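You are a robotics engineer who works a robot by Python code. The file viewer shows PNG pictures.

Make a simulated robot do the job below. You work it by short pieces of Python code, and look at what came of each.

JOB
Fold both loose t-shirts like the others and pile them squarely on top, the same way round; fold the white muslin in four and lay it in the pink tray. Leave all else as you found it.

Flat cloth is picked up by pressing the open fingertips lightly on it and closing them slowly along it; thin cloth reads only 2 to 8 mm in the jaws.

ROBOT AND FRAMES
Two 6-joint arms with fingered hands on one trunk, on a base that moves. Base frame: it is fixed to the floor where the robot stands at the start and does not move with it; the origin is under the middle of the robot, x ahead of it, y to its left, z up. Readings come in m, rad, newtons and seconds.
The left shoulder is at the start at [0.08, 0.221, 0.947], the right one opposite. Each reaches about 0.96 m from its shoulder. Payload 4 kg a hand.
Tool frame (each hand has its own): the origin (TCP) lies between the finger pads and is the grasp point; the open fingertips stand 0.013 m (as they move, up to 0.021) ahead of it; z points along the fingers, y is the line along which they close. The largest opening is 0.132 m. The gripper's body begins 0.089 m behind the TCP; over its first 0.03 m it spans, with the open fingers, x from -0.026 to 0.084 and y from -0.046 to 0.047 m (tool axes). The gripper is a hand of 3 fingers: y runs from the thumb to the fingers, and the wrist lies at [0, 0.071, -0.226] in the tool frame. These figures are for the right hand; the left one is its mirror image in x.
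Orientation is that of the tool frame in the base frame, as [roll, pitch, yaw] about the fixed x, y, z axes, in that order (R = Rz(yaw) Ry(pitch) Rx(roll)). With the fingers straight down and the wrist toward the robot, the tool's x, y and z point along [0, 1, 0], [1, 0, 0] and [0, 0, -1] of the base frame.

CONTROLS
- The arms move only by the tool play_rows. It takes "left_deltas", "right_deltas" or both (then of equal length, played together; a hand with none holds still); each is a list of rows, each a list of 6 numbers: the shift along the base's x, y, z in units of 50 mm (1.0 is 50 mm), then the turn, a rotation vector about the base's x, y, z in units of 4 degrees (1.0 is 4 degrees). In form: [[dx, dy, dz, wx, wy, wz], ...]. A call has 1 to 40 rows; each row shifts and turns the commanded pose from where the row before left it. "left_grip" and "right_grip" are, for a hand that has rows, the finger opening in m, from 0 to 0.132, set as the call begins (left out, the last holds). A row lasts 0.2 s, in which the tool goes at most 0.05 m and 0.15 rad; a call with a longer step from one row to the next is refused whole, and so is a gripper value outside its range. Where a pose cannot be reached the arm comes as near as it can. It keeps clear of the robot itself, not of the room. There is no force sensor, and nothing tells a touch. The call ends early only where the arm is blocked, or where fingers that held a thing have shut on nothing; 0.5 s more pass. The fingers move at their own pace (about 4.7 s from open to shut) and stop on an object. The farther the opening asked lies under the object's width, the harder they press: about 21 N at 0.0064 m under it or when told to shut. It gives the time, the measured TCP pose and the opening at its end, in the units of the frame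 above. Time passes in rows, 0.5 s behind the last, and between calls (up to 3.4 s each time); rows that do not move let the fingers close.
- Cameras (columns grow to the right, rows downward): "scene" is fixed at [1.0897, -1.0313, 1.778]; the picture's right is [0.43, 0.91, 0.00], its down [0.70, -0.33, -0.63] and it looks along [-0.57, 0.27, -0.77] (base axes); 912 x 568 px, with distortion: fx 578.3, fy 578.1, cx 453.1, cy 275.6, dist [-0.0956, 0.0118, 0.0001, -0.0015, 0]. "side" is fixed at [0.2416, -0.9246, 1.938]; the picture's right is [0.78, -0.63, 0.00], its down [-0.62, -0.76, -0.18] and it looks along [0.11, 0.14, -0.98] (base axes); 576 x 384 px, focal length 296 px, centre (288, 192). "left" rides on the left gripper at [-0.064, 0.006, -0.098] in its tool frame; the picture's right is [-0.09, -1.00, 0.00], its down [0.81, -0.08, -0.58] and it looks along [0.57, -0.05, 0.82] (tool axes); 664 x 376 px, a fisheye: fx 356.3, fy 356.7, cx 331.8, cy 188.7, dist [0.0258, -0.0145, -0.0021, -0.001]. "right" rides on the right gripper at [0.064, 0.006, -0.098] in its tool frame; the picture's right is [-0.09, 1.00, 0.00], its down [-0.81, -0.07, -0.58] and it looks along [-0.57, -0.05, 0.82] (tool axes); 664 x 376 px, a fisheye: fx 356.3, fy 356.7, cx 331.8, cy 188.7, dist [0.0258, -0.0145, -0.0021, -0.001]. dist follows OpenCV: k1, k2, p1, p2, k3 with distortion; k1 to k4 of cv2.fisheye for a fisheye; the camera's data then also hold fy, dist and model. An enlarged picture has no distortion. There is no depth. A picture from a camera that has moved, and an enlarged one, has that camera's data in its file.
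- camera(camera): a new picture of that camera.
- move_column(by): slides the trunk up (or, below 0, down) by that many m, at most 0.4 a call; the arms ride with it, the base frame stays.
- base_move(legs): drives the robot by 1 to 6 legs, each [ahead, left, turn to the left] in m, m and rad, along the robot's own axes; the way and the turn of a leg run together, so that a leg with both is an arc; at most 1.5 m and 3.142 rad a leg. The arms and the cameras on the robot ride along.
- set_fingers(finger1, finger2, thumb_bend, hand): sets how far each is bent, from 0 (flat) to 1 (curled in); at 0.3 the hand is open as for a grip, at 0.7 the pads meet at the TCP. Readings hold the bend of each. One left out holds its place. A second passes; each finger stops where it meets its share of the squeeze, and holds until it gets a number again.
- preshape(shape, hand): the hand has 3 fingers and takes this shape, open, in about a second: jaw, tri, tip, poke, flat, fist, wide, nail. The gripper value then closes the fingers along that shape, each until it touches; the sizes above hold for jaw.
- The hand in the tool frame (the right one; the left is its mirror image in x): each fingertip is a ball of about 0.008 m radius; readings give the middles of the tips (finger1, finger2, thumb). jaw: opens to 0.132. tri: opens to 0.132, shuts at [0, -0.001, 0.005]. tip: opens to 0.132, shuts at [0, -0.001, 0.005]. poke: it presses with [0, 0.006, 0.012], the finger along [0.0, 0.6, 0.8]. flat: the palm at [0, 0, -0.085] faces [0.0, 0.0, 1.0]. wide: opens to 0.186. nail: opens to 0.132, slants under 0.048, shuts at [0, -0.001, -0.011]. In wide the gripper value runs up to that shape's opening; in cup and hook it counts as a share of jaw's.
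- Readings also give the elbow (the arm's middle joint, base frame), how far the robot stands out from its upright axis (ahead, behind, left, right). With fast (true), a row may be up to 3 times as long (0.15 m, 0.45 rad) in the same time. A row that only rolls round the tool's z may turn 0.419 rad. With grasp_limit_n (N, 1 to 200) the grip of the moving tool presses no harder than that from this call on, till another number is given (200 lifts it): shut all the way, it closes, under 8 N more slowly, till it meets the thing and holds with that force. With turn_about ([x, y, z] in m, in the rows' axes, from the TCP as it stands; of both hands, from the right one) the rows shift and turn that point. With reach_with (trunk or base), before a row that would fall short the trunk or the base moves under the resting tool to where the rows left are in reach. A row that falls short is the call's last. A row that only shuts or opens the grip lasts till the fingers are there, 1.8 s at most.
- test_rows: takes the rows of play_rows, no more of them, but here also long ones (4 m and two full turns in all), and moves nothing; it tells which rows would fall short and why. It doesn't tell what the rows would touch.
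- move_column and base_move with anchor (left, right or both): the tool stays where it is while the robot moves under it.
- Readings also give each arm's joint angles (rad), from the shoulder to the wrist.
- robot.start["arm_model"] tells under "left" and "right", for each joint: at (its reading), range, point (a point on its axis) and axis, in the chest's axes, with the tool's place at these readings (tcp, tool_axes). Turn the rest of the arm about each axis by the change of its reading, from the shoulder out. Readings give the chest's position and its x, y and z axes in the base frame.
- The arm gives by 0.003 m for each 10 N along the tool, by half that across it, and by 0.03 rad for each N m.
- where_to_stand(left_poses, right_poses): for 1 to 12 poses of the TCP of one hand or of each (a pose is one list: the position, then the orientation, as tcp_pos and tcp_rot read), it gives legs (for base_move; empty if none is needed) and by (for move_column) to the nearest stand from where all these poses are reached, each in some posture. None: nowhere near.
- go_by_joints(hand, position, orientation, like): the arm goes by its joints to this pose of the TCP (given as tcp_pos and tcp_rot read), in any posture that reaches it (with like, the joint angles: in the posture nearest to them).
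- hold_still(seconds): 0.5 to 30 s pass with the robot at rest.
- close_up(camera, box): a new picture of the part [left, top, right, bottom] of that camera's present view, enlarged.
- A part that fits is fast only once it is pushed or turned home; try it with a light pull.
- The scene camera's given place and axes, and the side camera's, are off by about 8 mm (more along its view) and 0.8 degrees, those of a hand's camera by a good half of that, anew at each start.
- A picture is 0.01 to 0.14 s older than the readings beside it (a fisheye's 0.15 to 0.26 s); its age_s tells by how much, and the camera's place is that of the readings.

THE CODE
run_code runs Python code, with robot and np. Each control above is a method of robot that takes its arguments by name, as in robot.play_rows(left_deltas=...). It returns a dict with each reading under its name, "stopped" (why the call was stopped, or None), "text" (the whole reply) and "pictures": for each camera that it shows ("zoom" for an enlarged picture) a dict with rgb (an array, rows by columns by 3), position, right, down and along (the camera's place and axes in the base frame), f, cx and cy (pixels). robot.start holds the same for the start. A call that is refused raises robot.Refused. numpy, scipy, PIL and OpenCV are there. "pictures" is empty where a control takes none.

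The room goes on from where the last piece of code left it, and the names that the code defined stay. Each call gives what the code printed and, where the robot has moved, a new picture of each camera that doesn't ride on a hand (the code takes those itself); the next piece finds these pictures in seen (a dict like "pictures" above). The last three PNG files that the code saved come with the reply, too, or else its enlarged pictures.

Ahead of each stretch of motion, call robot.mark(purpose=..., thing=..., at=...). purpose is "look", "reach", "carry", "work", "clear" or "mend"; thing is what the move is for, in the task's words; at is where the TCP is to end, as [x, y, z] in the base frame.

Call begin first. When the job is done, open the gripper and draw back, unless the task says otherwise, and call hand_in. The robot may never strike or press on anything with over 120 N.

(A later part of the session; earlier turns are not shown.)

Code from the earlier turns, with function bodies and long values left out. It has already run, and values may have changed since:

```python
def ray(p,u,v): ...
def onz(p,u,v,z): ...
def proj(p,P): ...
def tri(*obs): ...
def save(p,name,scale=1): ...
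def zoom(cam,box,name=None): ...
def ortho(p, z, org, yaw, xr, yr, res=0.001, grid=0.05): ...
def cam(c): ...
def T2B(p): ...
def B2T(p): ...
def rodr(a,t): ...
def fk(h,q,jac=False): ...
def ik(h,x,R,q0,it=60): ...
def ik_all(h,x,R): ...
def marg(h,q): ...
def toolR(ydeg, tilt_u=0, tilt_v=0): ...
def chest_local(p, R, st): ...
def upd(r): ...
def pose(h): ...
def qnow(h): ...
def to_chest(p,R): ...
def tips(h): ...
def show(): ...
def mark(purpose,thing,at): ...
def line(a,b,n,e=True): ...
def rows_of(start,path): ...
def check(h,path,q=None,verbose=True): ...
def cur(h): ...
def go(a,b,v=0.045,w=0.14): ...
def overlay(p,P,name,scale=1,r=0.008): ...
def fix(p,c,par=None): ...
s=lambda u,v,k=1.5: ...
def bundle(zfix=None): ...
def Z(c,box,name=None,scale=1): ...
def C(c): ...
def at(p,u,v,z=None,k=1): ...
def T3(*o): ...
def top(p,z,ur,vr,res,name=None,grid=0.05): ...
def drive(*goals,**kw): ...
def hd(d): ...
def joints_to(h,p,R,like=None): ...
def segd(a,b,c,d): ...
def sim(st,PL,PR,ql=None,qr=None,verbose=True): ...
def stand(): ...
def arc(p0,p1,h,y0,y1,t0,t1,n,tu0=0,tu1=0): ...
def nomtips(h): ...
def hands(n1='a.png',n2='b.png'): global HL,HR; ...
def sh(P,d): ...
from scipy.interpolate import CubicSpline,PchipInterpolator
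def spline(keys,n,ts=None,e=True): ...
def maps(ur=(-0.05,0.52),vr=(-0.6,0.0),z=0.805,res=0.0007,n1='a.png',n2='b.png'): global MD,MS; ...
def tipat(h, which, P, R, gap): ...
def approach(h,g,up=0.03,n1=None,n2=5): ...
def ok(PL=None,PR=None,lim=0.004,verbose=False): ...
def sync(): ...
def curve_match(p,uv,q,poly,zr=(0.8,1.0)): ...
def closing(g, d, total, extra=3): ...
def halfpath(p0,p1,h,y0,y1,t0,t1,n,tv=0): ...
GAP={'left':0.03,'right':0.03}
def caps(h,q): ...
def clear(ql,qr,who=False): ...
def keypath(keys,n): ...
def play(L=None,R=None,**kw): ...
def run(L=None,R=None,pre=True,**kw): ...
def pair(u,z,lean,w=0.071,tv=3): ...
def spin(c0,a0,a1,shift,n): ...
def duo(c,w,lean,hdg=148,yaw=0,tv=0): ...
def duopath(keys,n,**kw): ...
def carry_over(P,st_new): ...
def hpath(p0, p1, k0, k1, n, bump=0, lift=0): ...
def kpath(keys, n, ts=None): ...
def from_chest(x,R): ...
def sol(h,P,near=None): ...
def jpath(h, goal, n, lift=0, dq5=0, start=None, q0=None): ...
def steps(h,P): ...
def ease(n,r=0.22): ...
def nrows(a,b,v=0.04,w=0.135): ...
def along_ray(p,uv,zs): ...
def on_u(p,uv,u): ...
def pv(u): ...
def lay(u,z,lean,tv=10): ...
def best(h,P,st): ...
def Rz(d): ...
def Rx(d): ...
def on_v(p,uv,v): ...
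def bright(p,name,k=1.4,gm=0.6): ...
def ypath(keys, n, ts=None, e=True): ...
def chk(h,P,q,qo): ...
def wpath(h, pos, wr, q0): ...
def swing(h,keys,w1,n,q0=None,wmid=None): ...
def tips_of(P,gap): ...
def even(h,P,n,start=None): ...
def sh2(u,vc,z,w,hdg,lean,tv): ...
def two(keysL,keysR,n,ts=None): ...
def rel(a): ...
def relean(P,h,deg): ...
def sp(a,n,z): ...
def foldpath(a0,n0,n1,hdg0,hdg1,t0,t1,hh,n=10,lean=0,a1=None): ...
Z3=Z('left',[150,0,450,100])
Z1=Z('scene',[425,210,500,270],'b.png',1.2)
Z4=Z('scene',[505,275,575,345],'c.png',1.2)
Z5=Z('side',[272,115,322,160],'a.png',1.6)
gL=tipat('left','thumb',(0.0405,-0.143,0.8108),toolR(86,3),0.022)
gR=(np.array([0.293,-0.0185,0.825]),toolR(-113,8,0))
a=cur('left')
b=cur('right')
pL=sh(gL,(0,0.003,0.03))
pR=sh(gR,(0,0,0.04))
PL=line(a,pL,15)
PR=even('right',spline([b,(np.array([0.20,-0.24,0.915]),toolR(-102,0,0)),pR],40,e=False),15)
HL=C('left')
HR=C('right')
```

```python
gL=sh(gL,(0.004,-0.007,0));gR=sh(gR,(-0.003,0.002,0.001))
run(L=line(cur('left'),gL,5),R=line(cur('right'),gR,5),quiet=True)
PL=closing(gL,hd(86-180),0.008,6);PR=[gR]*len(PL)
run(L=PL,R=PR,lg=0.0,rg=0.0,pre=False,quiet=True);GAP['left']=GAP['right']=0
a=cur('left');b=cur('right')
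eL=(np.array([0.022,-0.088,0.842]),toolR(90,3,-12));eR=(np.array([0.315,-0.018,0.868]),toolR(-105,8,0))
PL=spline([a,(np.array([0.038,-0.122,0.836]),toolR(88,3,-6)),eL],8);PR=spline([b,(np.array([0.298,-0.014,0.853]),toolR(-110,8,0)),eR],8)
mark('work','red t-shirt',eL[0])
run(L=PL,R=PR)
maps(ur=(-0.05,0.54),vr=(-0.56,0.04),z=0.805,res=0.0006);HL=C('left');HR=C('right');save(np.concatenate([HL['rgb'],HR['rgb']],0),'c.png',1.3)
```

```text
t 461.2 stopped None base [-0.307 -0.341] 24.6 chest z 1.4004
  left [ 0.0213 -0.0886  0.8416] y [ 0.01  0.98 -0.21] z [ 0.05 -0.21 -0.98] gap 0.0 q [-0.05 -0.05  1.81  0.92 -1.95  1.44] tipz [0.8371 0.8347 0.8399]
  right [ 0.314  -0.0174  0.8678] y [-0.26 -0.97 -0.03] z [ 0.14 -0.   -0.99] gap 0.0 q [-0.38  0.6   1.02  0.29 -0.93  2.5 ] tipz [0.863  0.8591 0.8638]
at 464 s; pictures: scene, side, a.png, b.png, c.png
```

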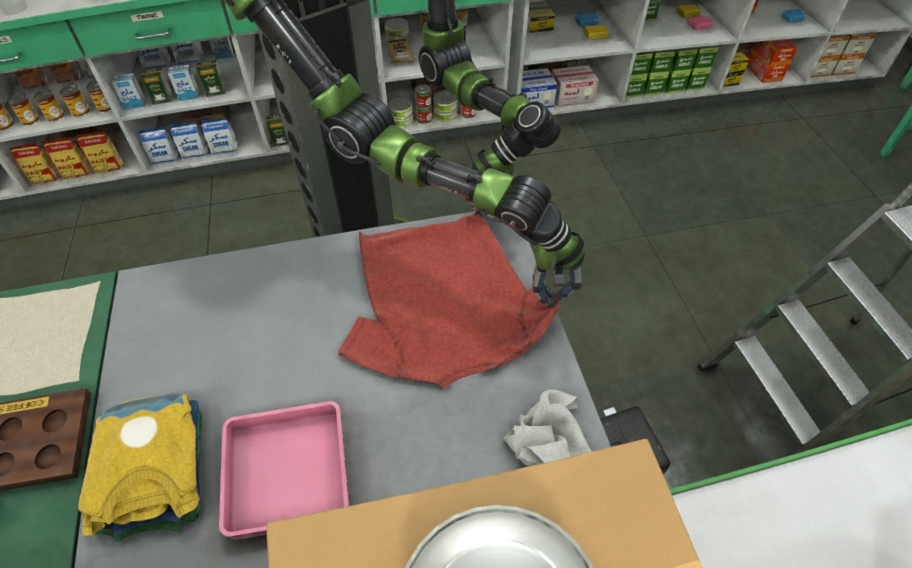

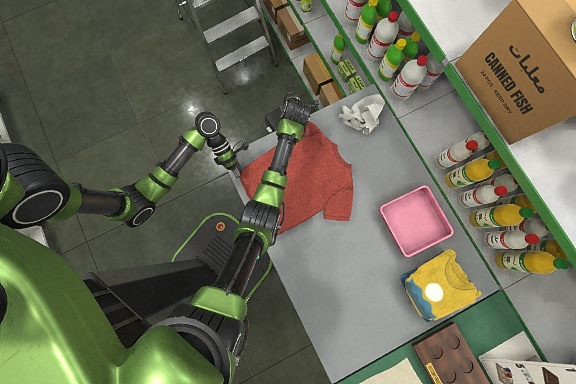

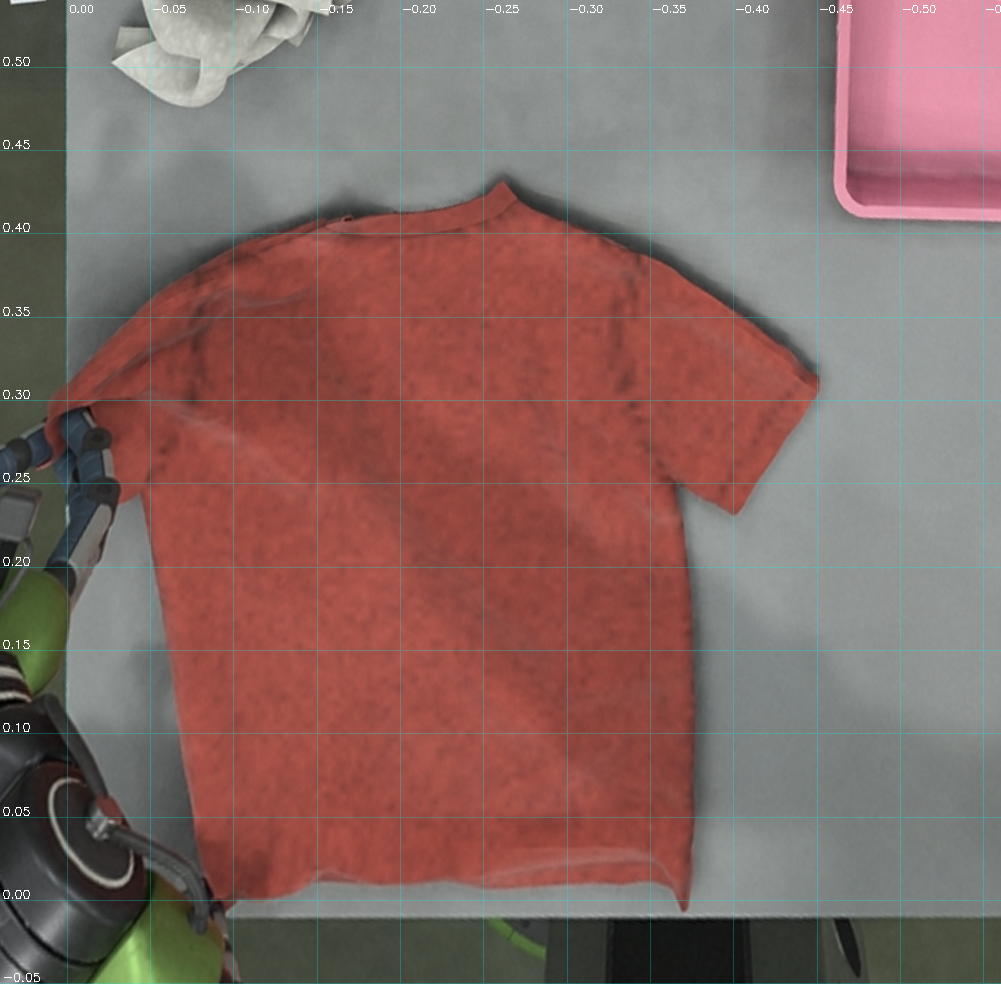

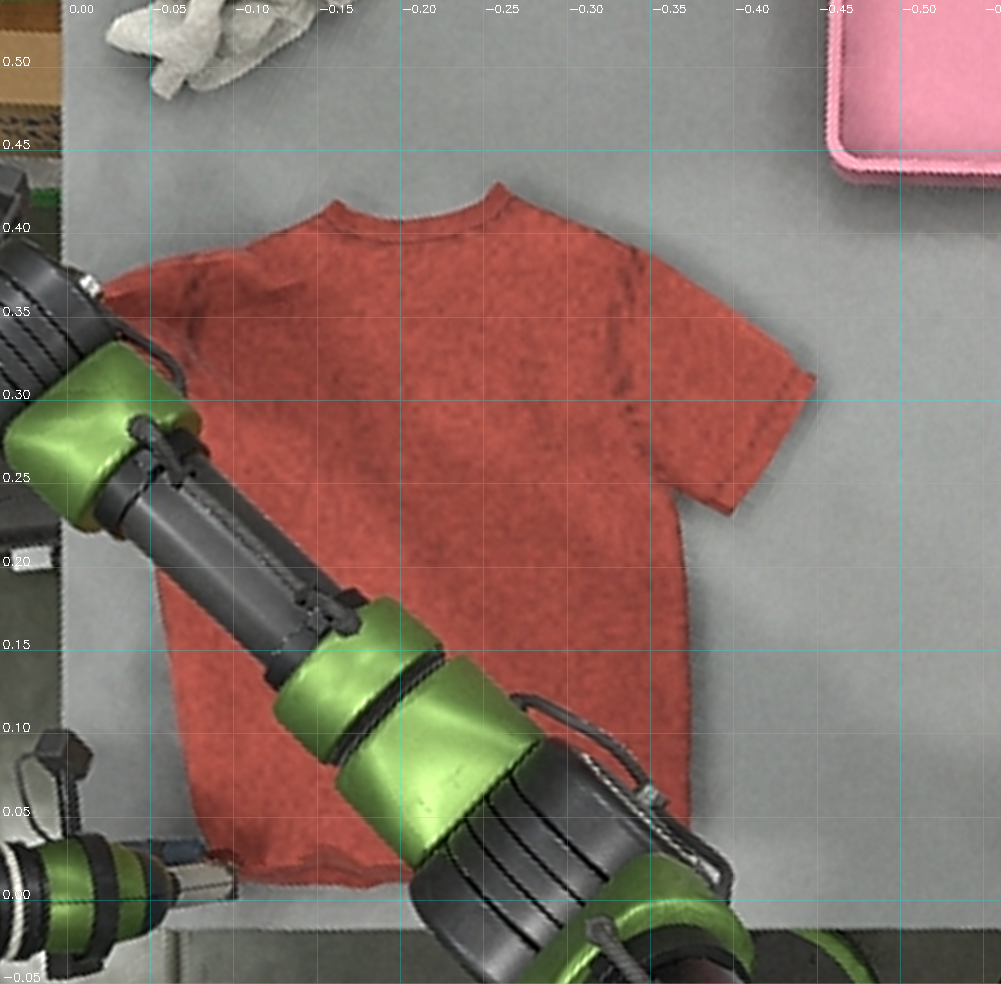

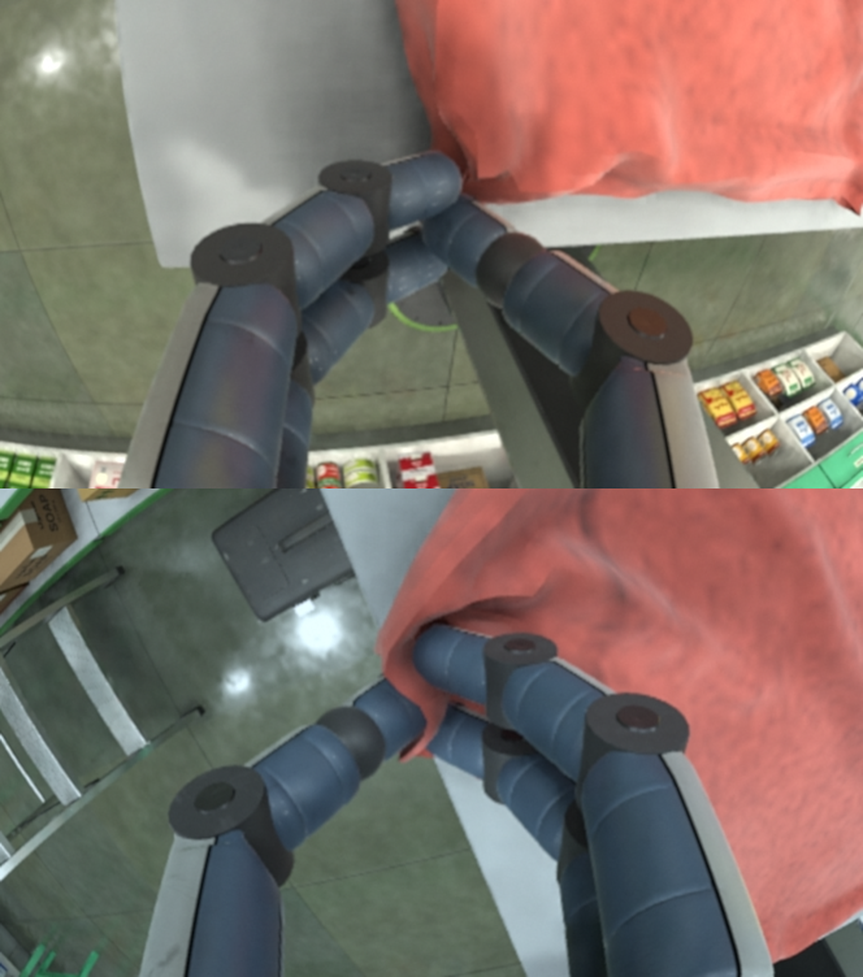

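```python
a=cur('left')[0];b=cur('right')[0]
kL=[(*a,90,3,-12),(0.020,-0.110,0.856,90,3,2),(0.020,-0.135,0.860,90,3,14),(0.020,-0.156,0.853,90,3,24),(0.020,-0.170,0.840,90,3,32)]
kR=[(*b,-105,8,0),(0.318,-0.066,0.918,-100,8,6),(0.320,-0.128,0.936,-95,8,15),(0.320,-0.195,0.912,-88,8,25),(0.319,-0.243,0.858,-82,8,33)]
def kp(keys,n,ts=None):
    K=np.array(keys,float);ts=np.linspace(0,1,len(K)) if ts is None else np.array(ts,float)/ts[-1]
    f=PchipInterpolator(ts,K);return [(f(t)[:3],toolR(*f(t)[3:])) for t in ease(n)]
PL=kp(kL,15);PR=kp(kR,15)
print(steps('left',PL),steps('right',PR),ok(PL,PR,verbose=True))
mark('work','red t-shirt',(0.319,-0.262,0.835))
run(L=PL,R=PR)
maps(ur=(-0.05,0.54),vr=(-0.56,0.04),z=0.81,res=0.0006);HL=C('left');HR=C('right');save(np.concatenate([HL['rgb'],HR['rgb']],0),'c.png',1.3)
```

```text
left [-0.78 -0.11  1.81  0.12 -1.94  1.45] [-0.06 -0.05  2.    0.91 -1.72  1.92]
right [-0.37  0.19  1.04  0.31 -1.41  1.42] [ 0.24  0.59  1.59  1.26 -0.94  2.48]
clear 0.14
(np.float64(0.009), np.float64(0.078)) (np.float64(0.024), np.float64(0.069)) True
t 468.3 stopped None base [-0.307 -0.341] 24.6 chest z 1.4004
  left [ 0.0184 -0.1698  0.8403] y [-0.01  0.85  0.52] z [ 0.05  0.52 -0.85] gap 0.0 q [-0.78 -0.07  1.89  0.12 -1.72  1.92] tipz [0.8387 0.8361 0.8353]
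  right [ 0.3171 -0.2431  0.8581] y [ 0.17 -0.84 -0.52] z [ 0.13  0.54 -0.83] gap 0.0 q [ 0.24  0.18  1.42  1.25 -1.4   1.44] tipz [0.8534 0.8479 0.8586]
at 470 s; pictures: scene, side, a.png, b.png, c.png
```

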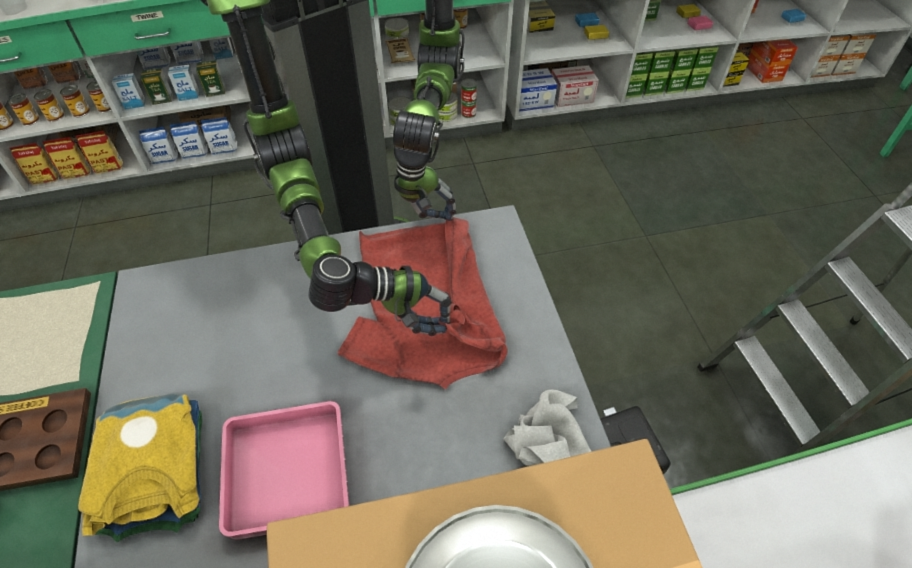

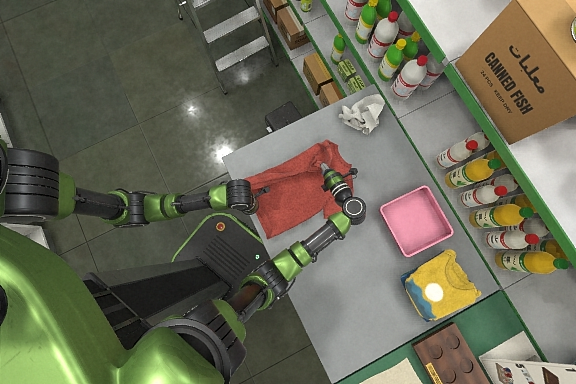

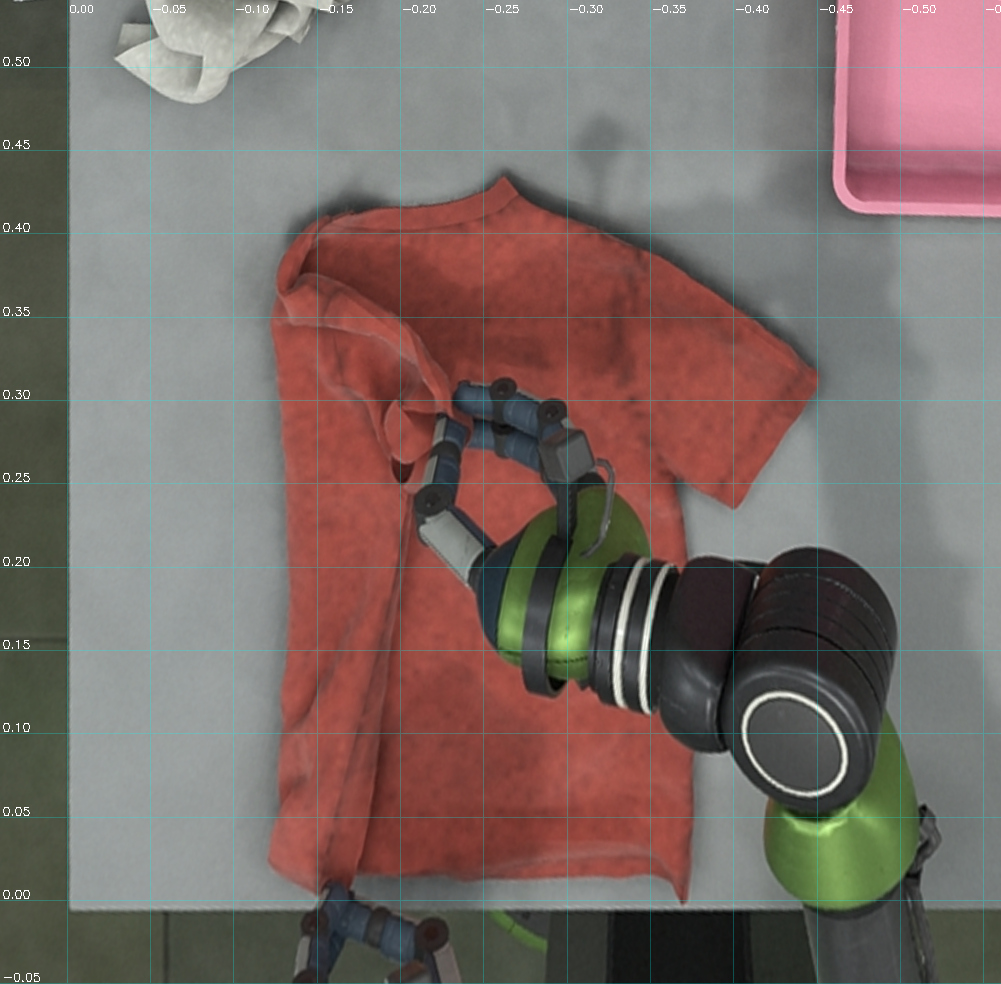

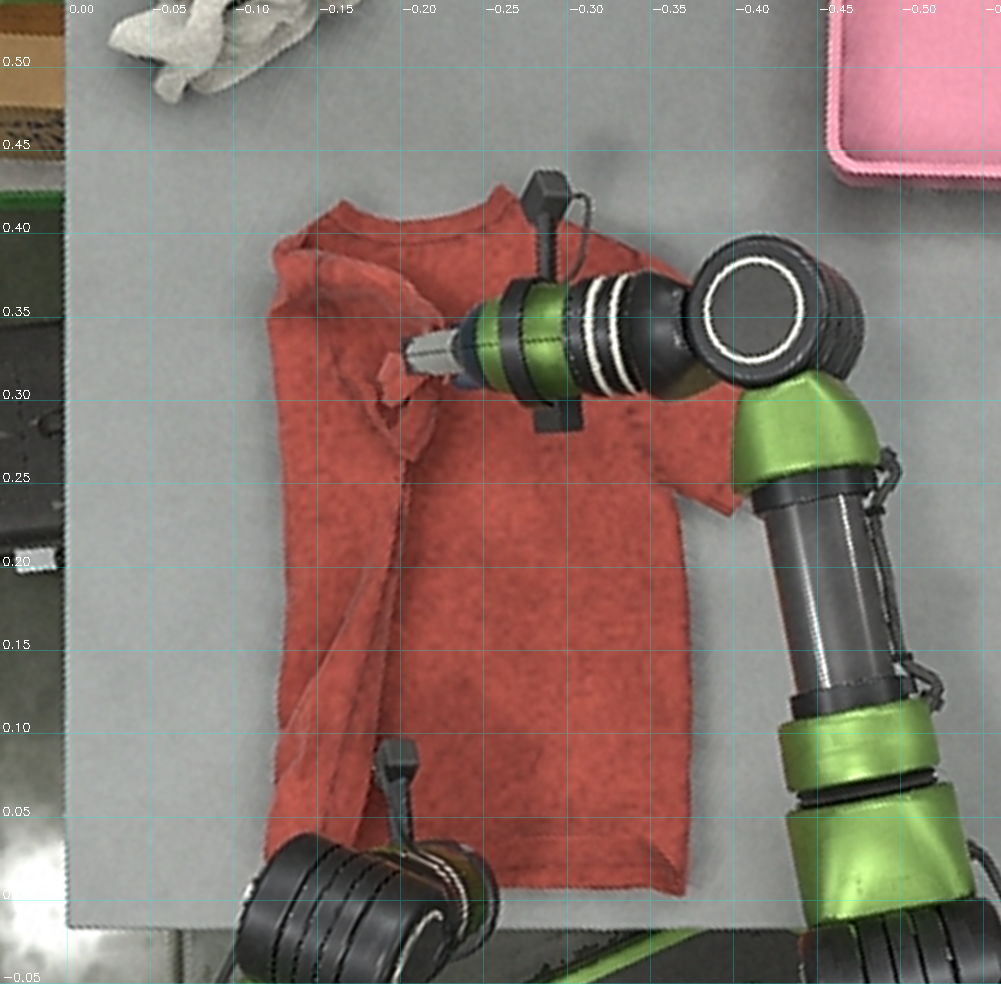

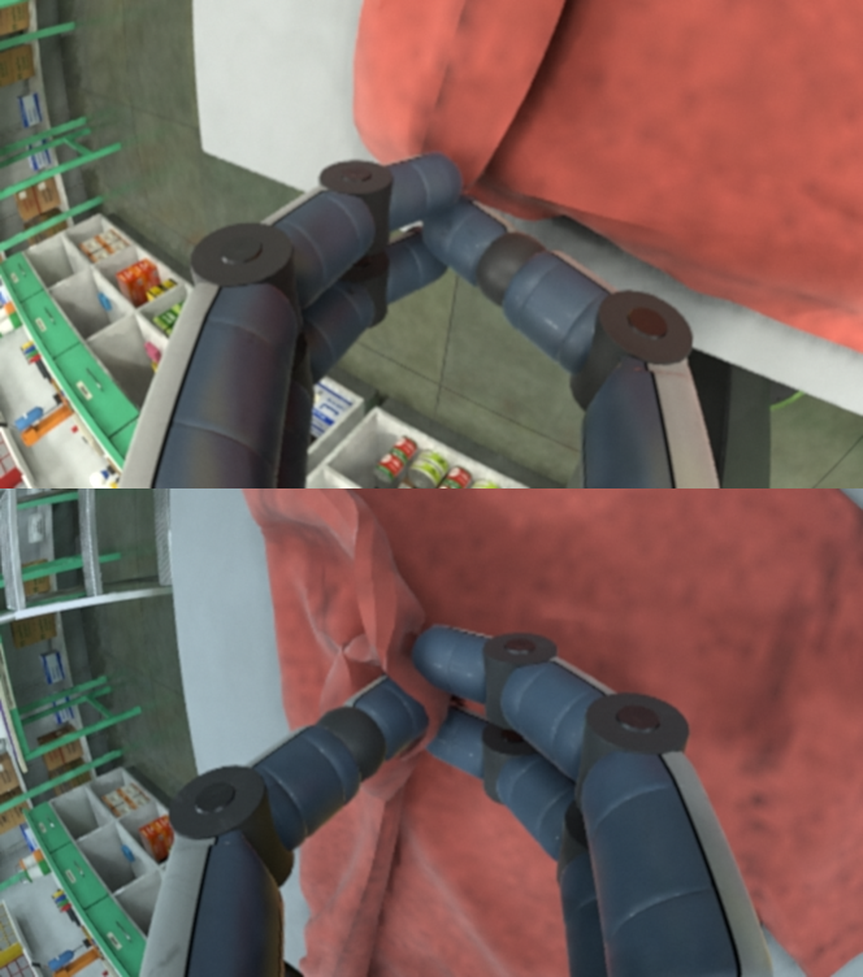

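```python
a=cur('left');b=cur('right')
eL=(np.array([0.020,-0.188,0.828]),toolR(90,3,34));eR=(np.array([0.322,-0.251,0.835]),toolR(-82,8,33))
run(L=line(a,eL,5),R=line(b,eR,5),quiet=True)
def letgo(e,side,gap=0.024,back=0.035,up=0.035,n=5):
    # side=+1 keeps the thumb still, -1 the fingers; then back along the fingers and up
    y=e[1][:,1]*side;z=e[1][:,2]
    P=[sh(e,y*min(gap/2,0.003*(i+1))) for i in range(4)]
    m=P[-1];return P+spline([m,sh(m,-z*back*0.6),sh(m,-z*back+[0,0,up])],n)
PL=letgo(eL,1);PR=letgo(eR,-1)
mark('clear','red t-shirt',PR[-1][0]);GAP['left']=GAP['right']=0.028
run(L=PL,R=PR,lg=0.026,rg=0.028)
maps(ur=(-0.05,0.54),vr=(-0.56,0.04),z=0.81,res=0.0006);HL=C('left');HR=C('right');save(np.concatenate([HL['rgb'],HR['rgb']],0),'c.png',1.3)
```

```text
t 473.9 stopped None base [-0.307 -0.341] 24.6 chest z 1.4004
  left [ 0.0167 -0.1977  0.8996] y [-0.02  0.83  0.56] z [ 0.05  0.56 -0.83] gap 0.0269 q [-0.87 -0.    1.99  0.08 -1.89  2.02] tipz [0.908  0.9059 0.8839]
  right [ 0.314  -0.26    0.9058] y [ 0.17 -0.84 -0.52] z [ 0.13  0.54 -0.83] gap 0.029 q [ 0.27  0.16  1.58  1.24 -1.48  1.56] tipz [0.8924 0.8881 0.9144]
at 474 s; pictures: scene, side, a.png, b.png, c.png
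```

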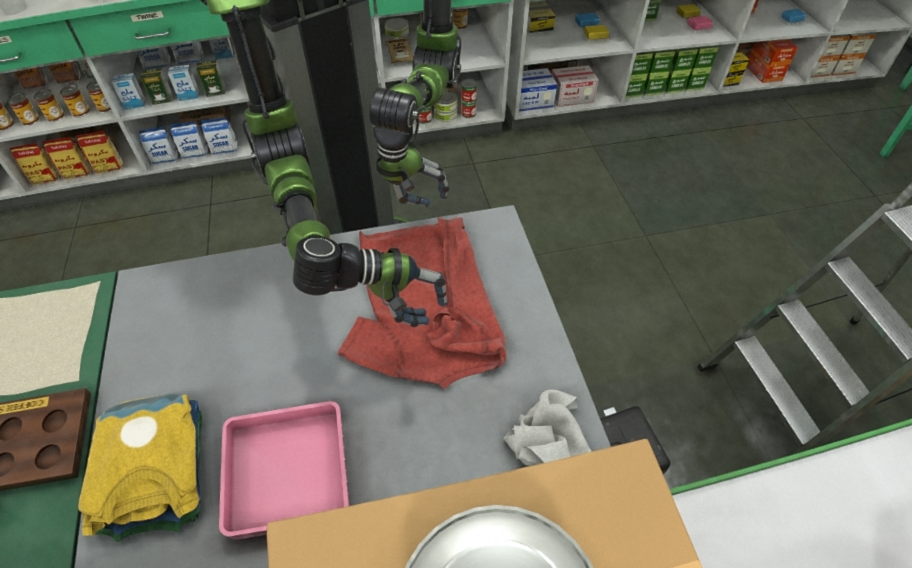

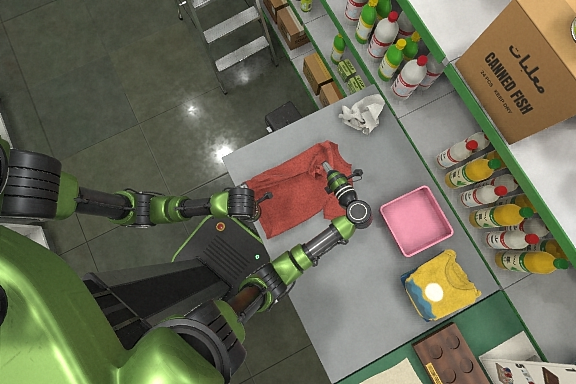

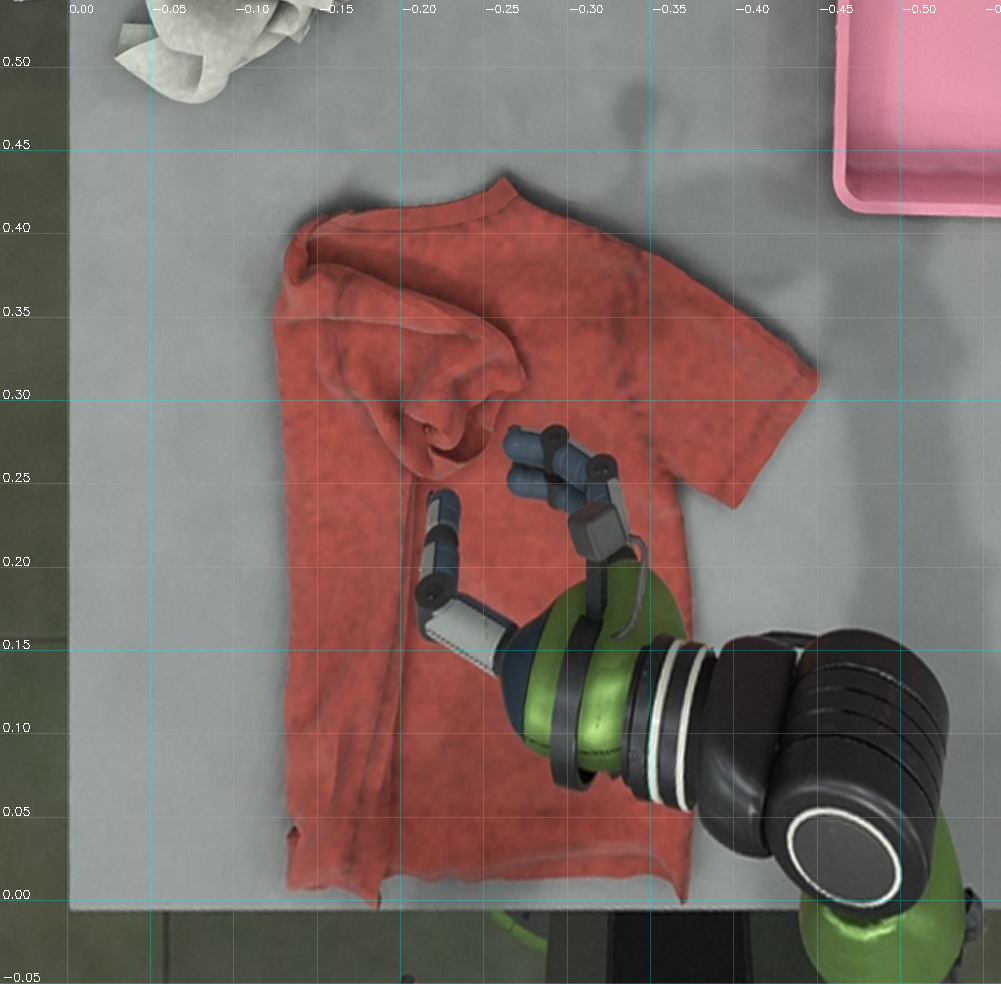

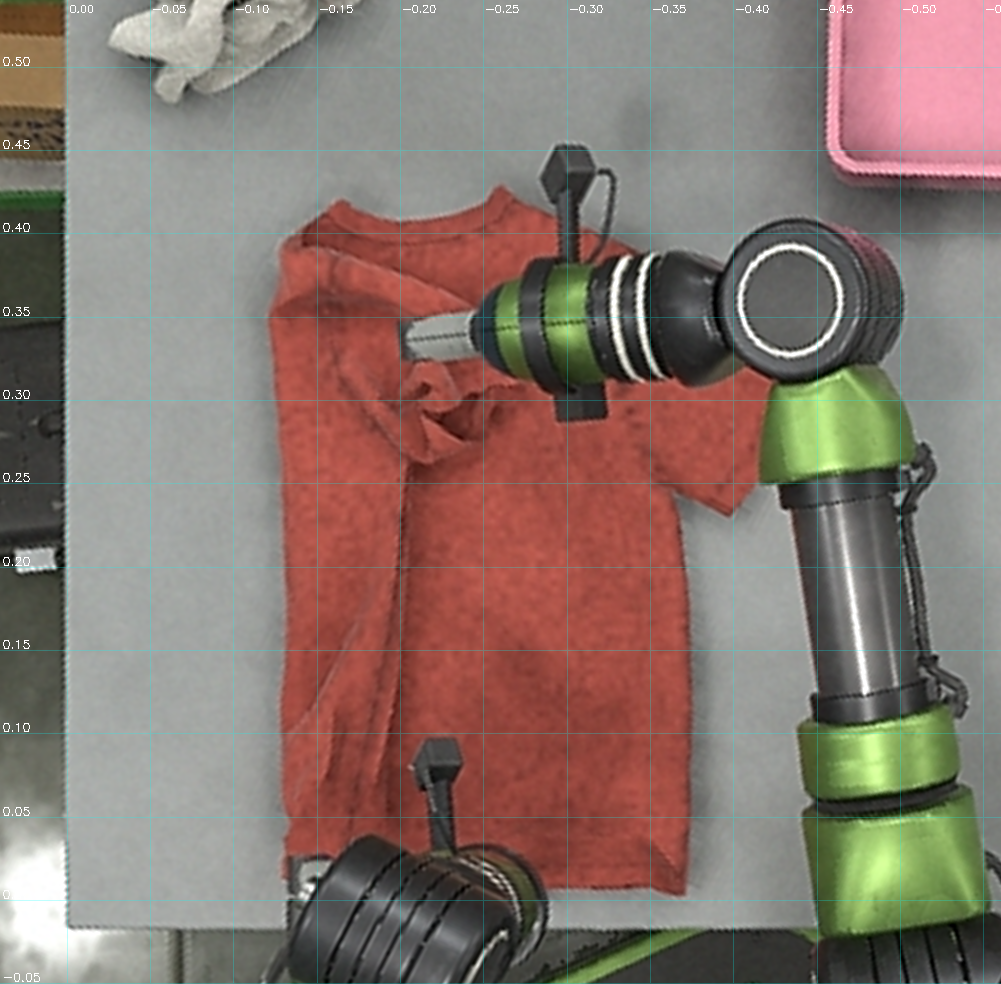

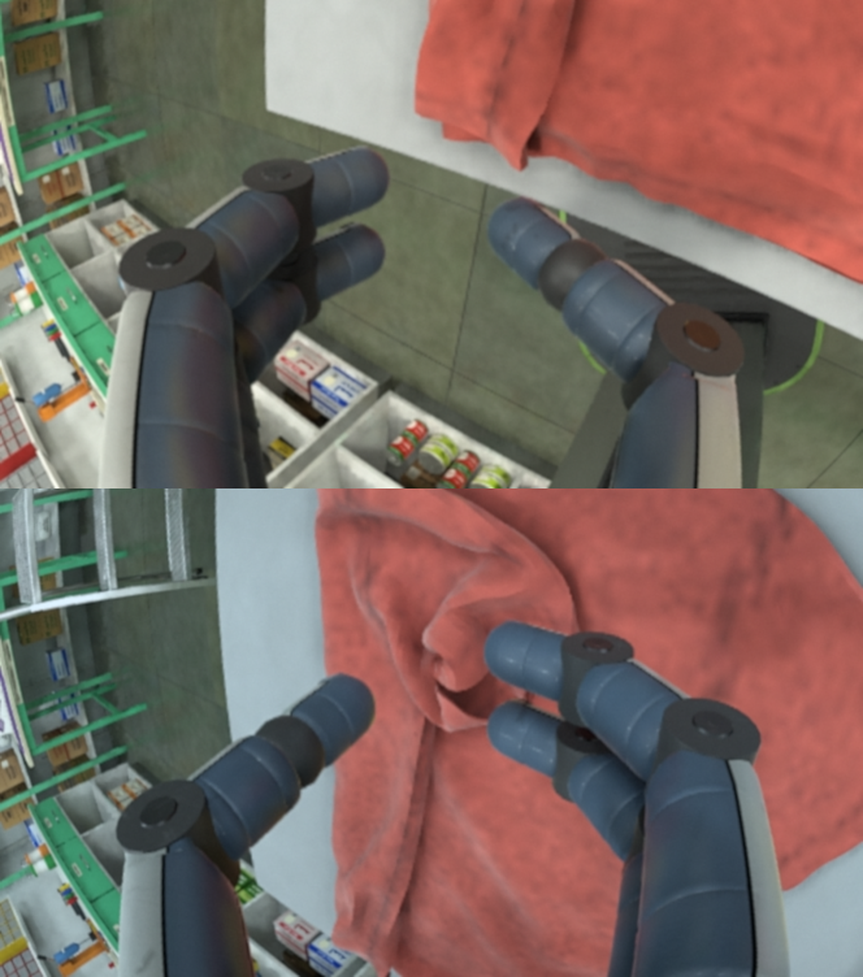

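```python
Z1=Z('scene',[415,295,520,390],'a.png',1.3);Z2=Z('right',[260,0,480,210]);bright(Z2,'b.png',1.4,1.1);Z3=Z('side',[255,205,315,255],'c.png',1.5)
```

```text
at 474 s; pictures: a.png, b.png, c.png
```

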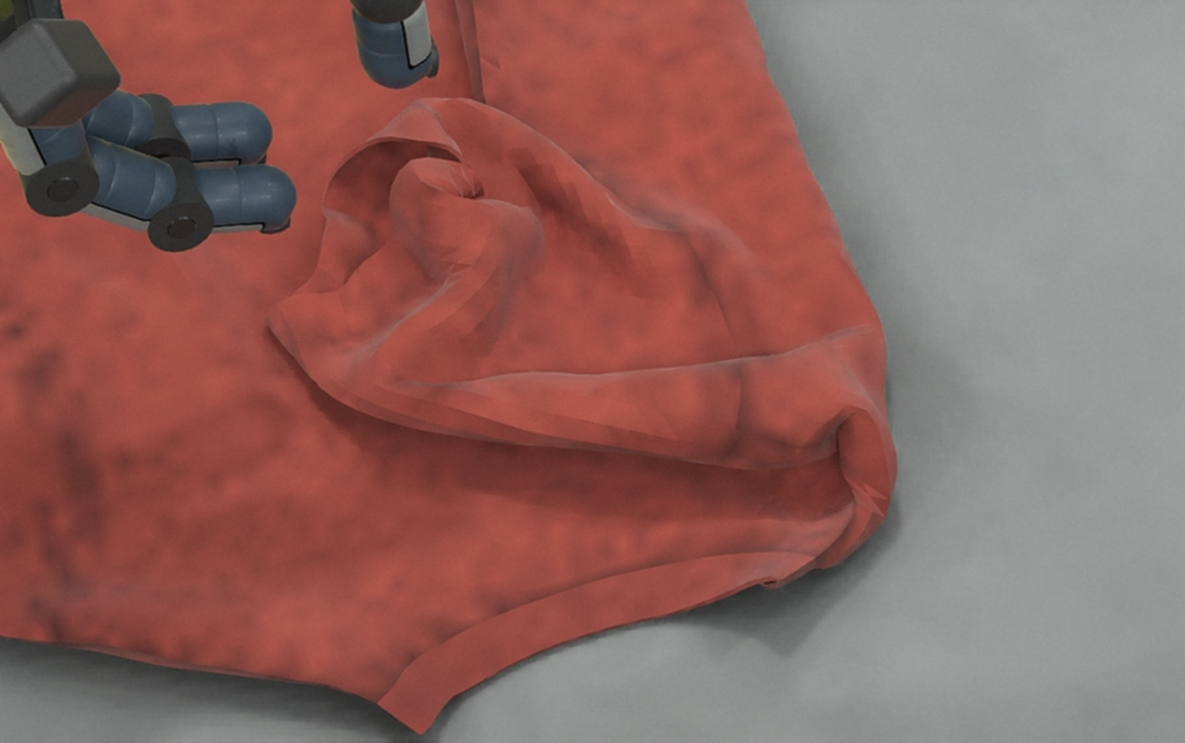

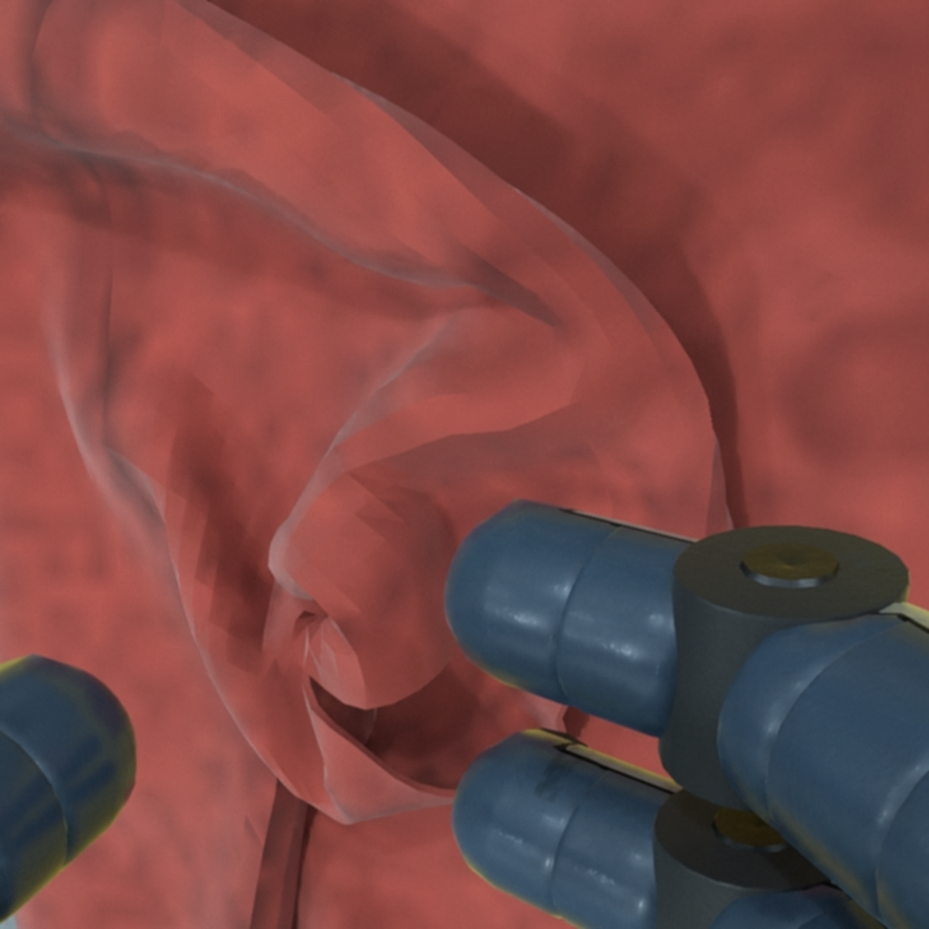

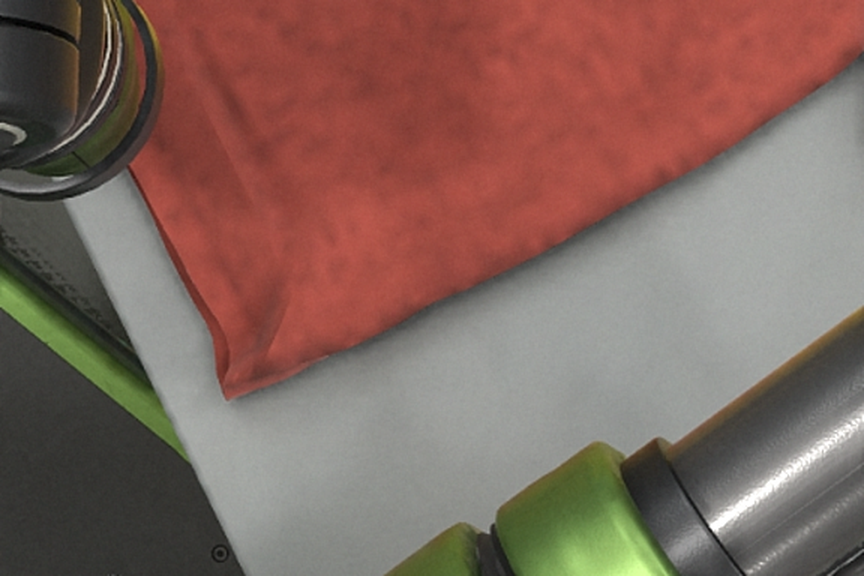

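```python
gL=(np.array([0.026,-0.3465,0.815]),toolR(92,0));gR=(np.array([0.3165,-0.4075,0.815]),toolR(-60,2))
pL=sh(gL,(0,0,0.035));pR=sh(gR,(0,0,0.035))
PL=spline([cur('left'),(np.array([0.02,-0.29,0.885]),toolR(91,1,14)),pL],10);PR=spline([cur('right'),(np.array([0.316,-0.35,0.895]),toolR(-70,5,14)),pR],10)
print(steps('left',PL),steps('right',PR),ok(PL+[gL],PR+[gR],verbose=True))
mark('reach','red t-shirt',gR[0])
run(L=PL,R=PR,rg=0.031)
HL=C('left');overlay(HL,T2B(tips_of(gL,0.027)-[0,0,0.004]),'a.png',1.5);HR=C('right');overlay(HR,T2B(tips_of(gR,0.031)-[0,0,0.004]),'b.png',1.5)
```

```text
left [-0.89  0.    1.71  0.11 -1.88  2.03] [-0.87  0.03  1.97  0.62 -1.39  2.15]
right [ 0.28  0.18  1.36  0.65 -1.96  1.26] [ 0.35  0.29  1.6   1.22 -1.51  1.56]
clear 0.076
(np.float64(0.024), np.float64(0.086)) (np.float64(0.023), np.float64(0.098)) True
t 476.6 stopped None base [-0.307 -0.341] 24.6 chest z 1.4004
  left [ 0.0244 -0.3472  0.85  ] y [-0.03  1.    0.01] z [-0.    0.01 -1.  ] gap 0.0269 q [-0.88  0.02  1.81  0.61 -1.48  2.1 ] tipz [0.8451 0.8444 0.8457]
  right [ 0.3151 -0.4073  0.8508] y [ 0.5  -0.87  0.02] z [ 0.03  0.   -1.  ] gap 0.0308 q [ 0.35  0.28  1.48  0.68 -1.97  1.33] tipz [0.8458 0.8457 0.8466]
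[[429.3, 134.3], [427.5, 210.0], [579.5, 186.8]]
[[581.3, 201.0], [579.3, 124.1], [414.0, 179.5]]
at 477 s; pictures: scene, side, a.png, b.png
```

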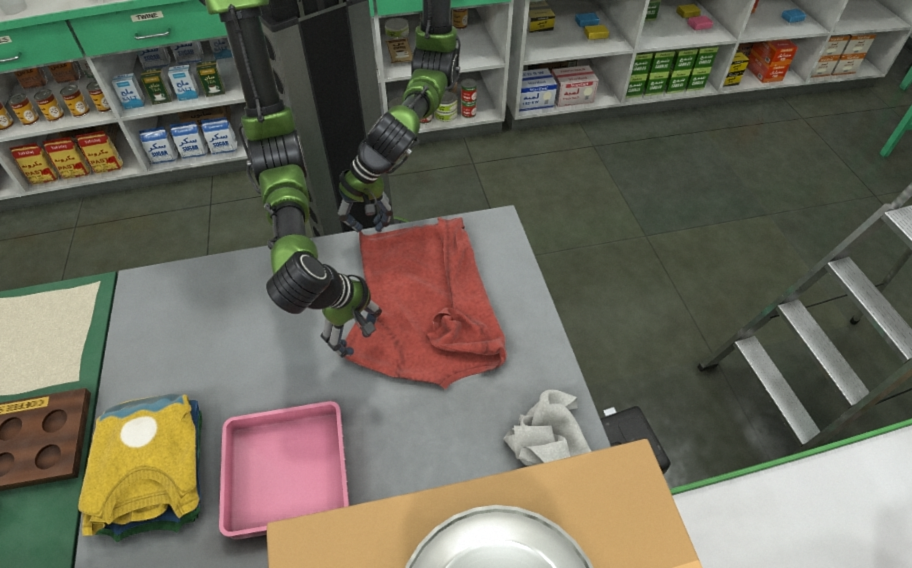

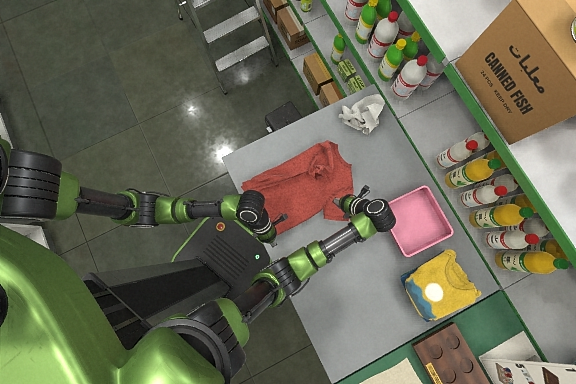

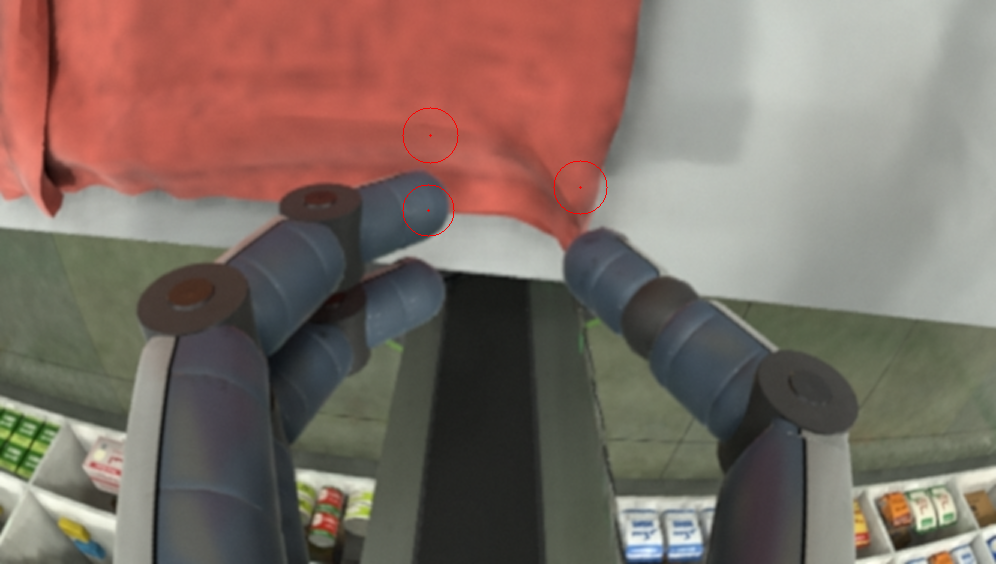

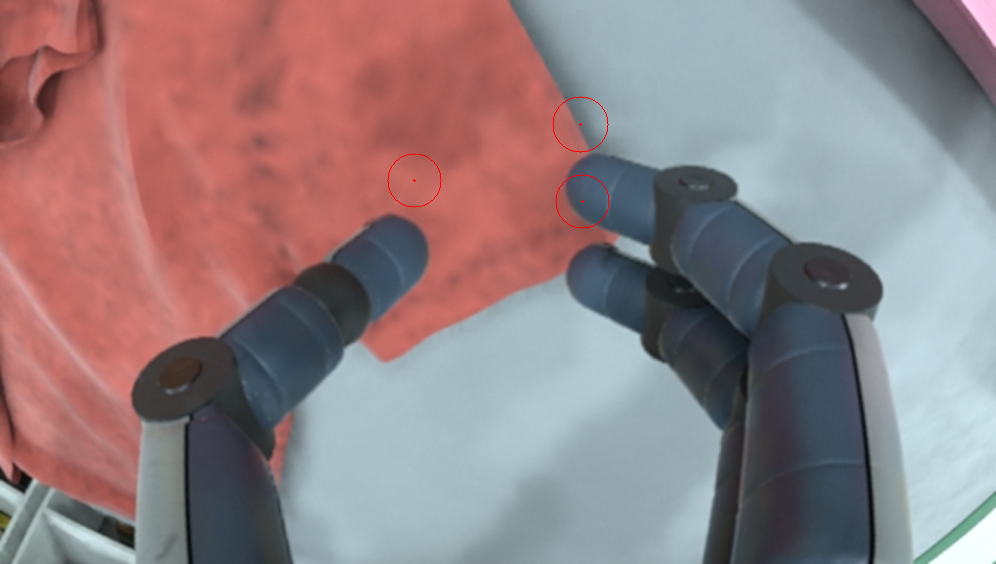

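```python
gL=sh(gL,(0.004,-0.005,0));gR=(gR[0]+hd(-60)*0.002,toolR(-61,3))
run(L=line(cur('left'),gL,5),R=line(cur('right'),gR,5),quiet=True)
PL=closing(gL,hd(92),0.0135,4);PR=closing(gR,hd(119),0.0155,3)
run(L=PL,R=PR,lg=0.0,rg=0.0,pre=False,quiet=True);GAP['left']=GAP['right']=0
HL=C('left');HR=C('right');save(np.concatenate([HL['rgb'],HR['rgb']],0),'c.png',1.3)
a=cur('left')[0];b=cur('right')[0];print(a,b)
kL=[(*a,92,0,0),(0.029,-0.337,0.838,92,1,4),(0.028,-0.312,0.856,93,2,-6),(0.028,-0.285,0.855,96,4,-20),(0.028,-0.265,0.841,98,5,-30)]
kR=[(*b,-61,3,0),(0.313,-0.390,0.868,-70,6,4),(0.318,-0.325,0.922,-88,8,-4),(0.318,-0.255,0.915,-105,8,-18),(0.318,-0.208,0.872,-118,8,-28)]
PL=kp(kL,17);PR=kp(kR,17)
print(steps('left',PL),steps('right',PR),ok(PL,PR,verbose=True))
```

```text
[ 0.02952886 -0.33800822  0.815     ] [ 0.30998545 -0.39567545  0.815     ]
left [-0.89 -0.14  1.71  0.54 -1.5   1.63] [-0.38  0.03  1.88  1.23 -1.41  2.09]
right [-0.3   0.21  1.32 -0.17 -1.86  1.29] [ 0.35  0.42  1.76  0.76 -1.31  2.67]
clear 0.085
(np.float64(0.01), np.float64(0.078)) (np.float64(0.029), np.float64(0.112)) True
at 480 s; pictures: scene, side, c.png
```

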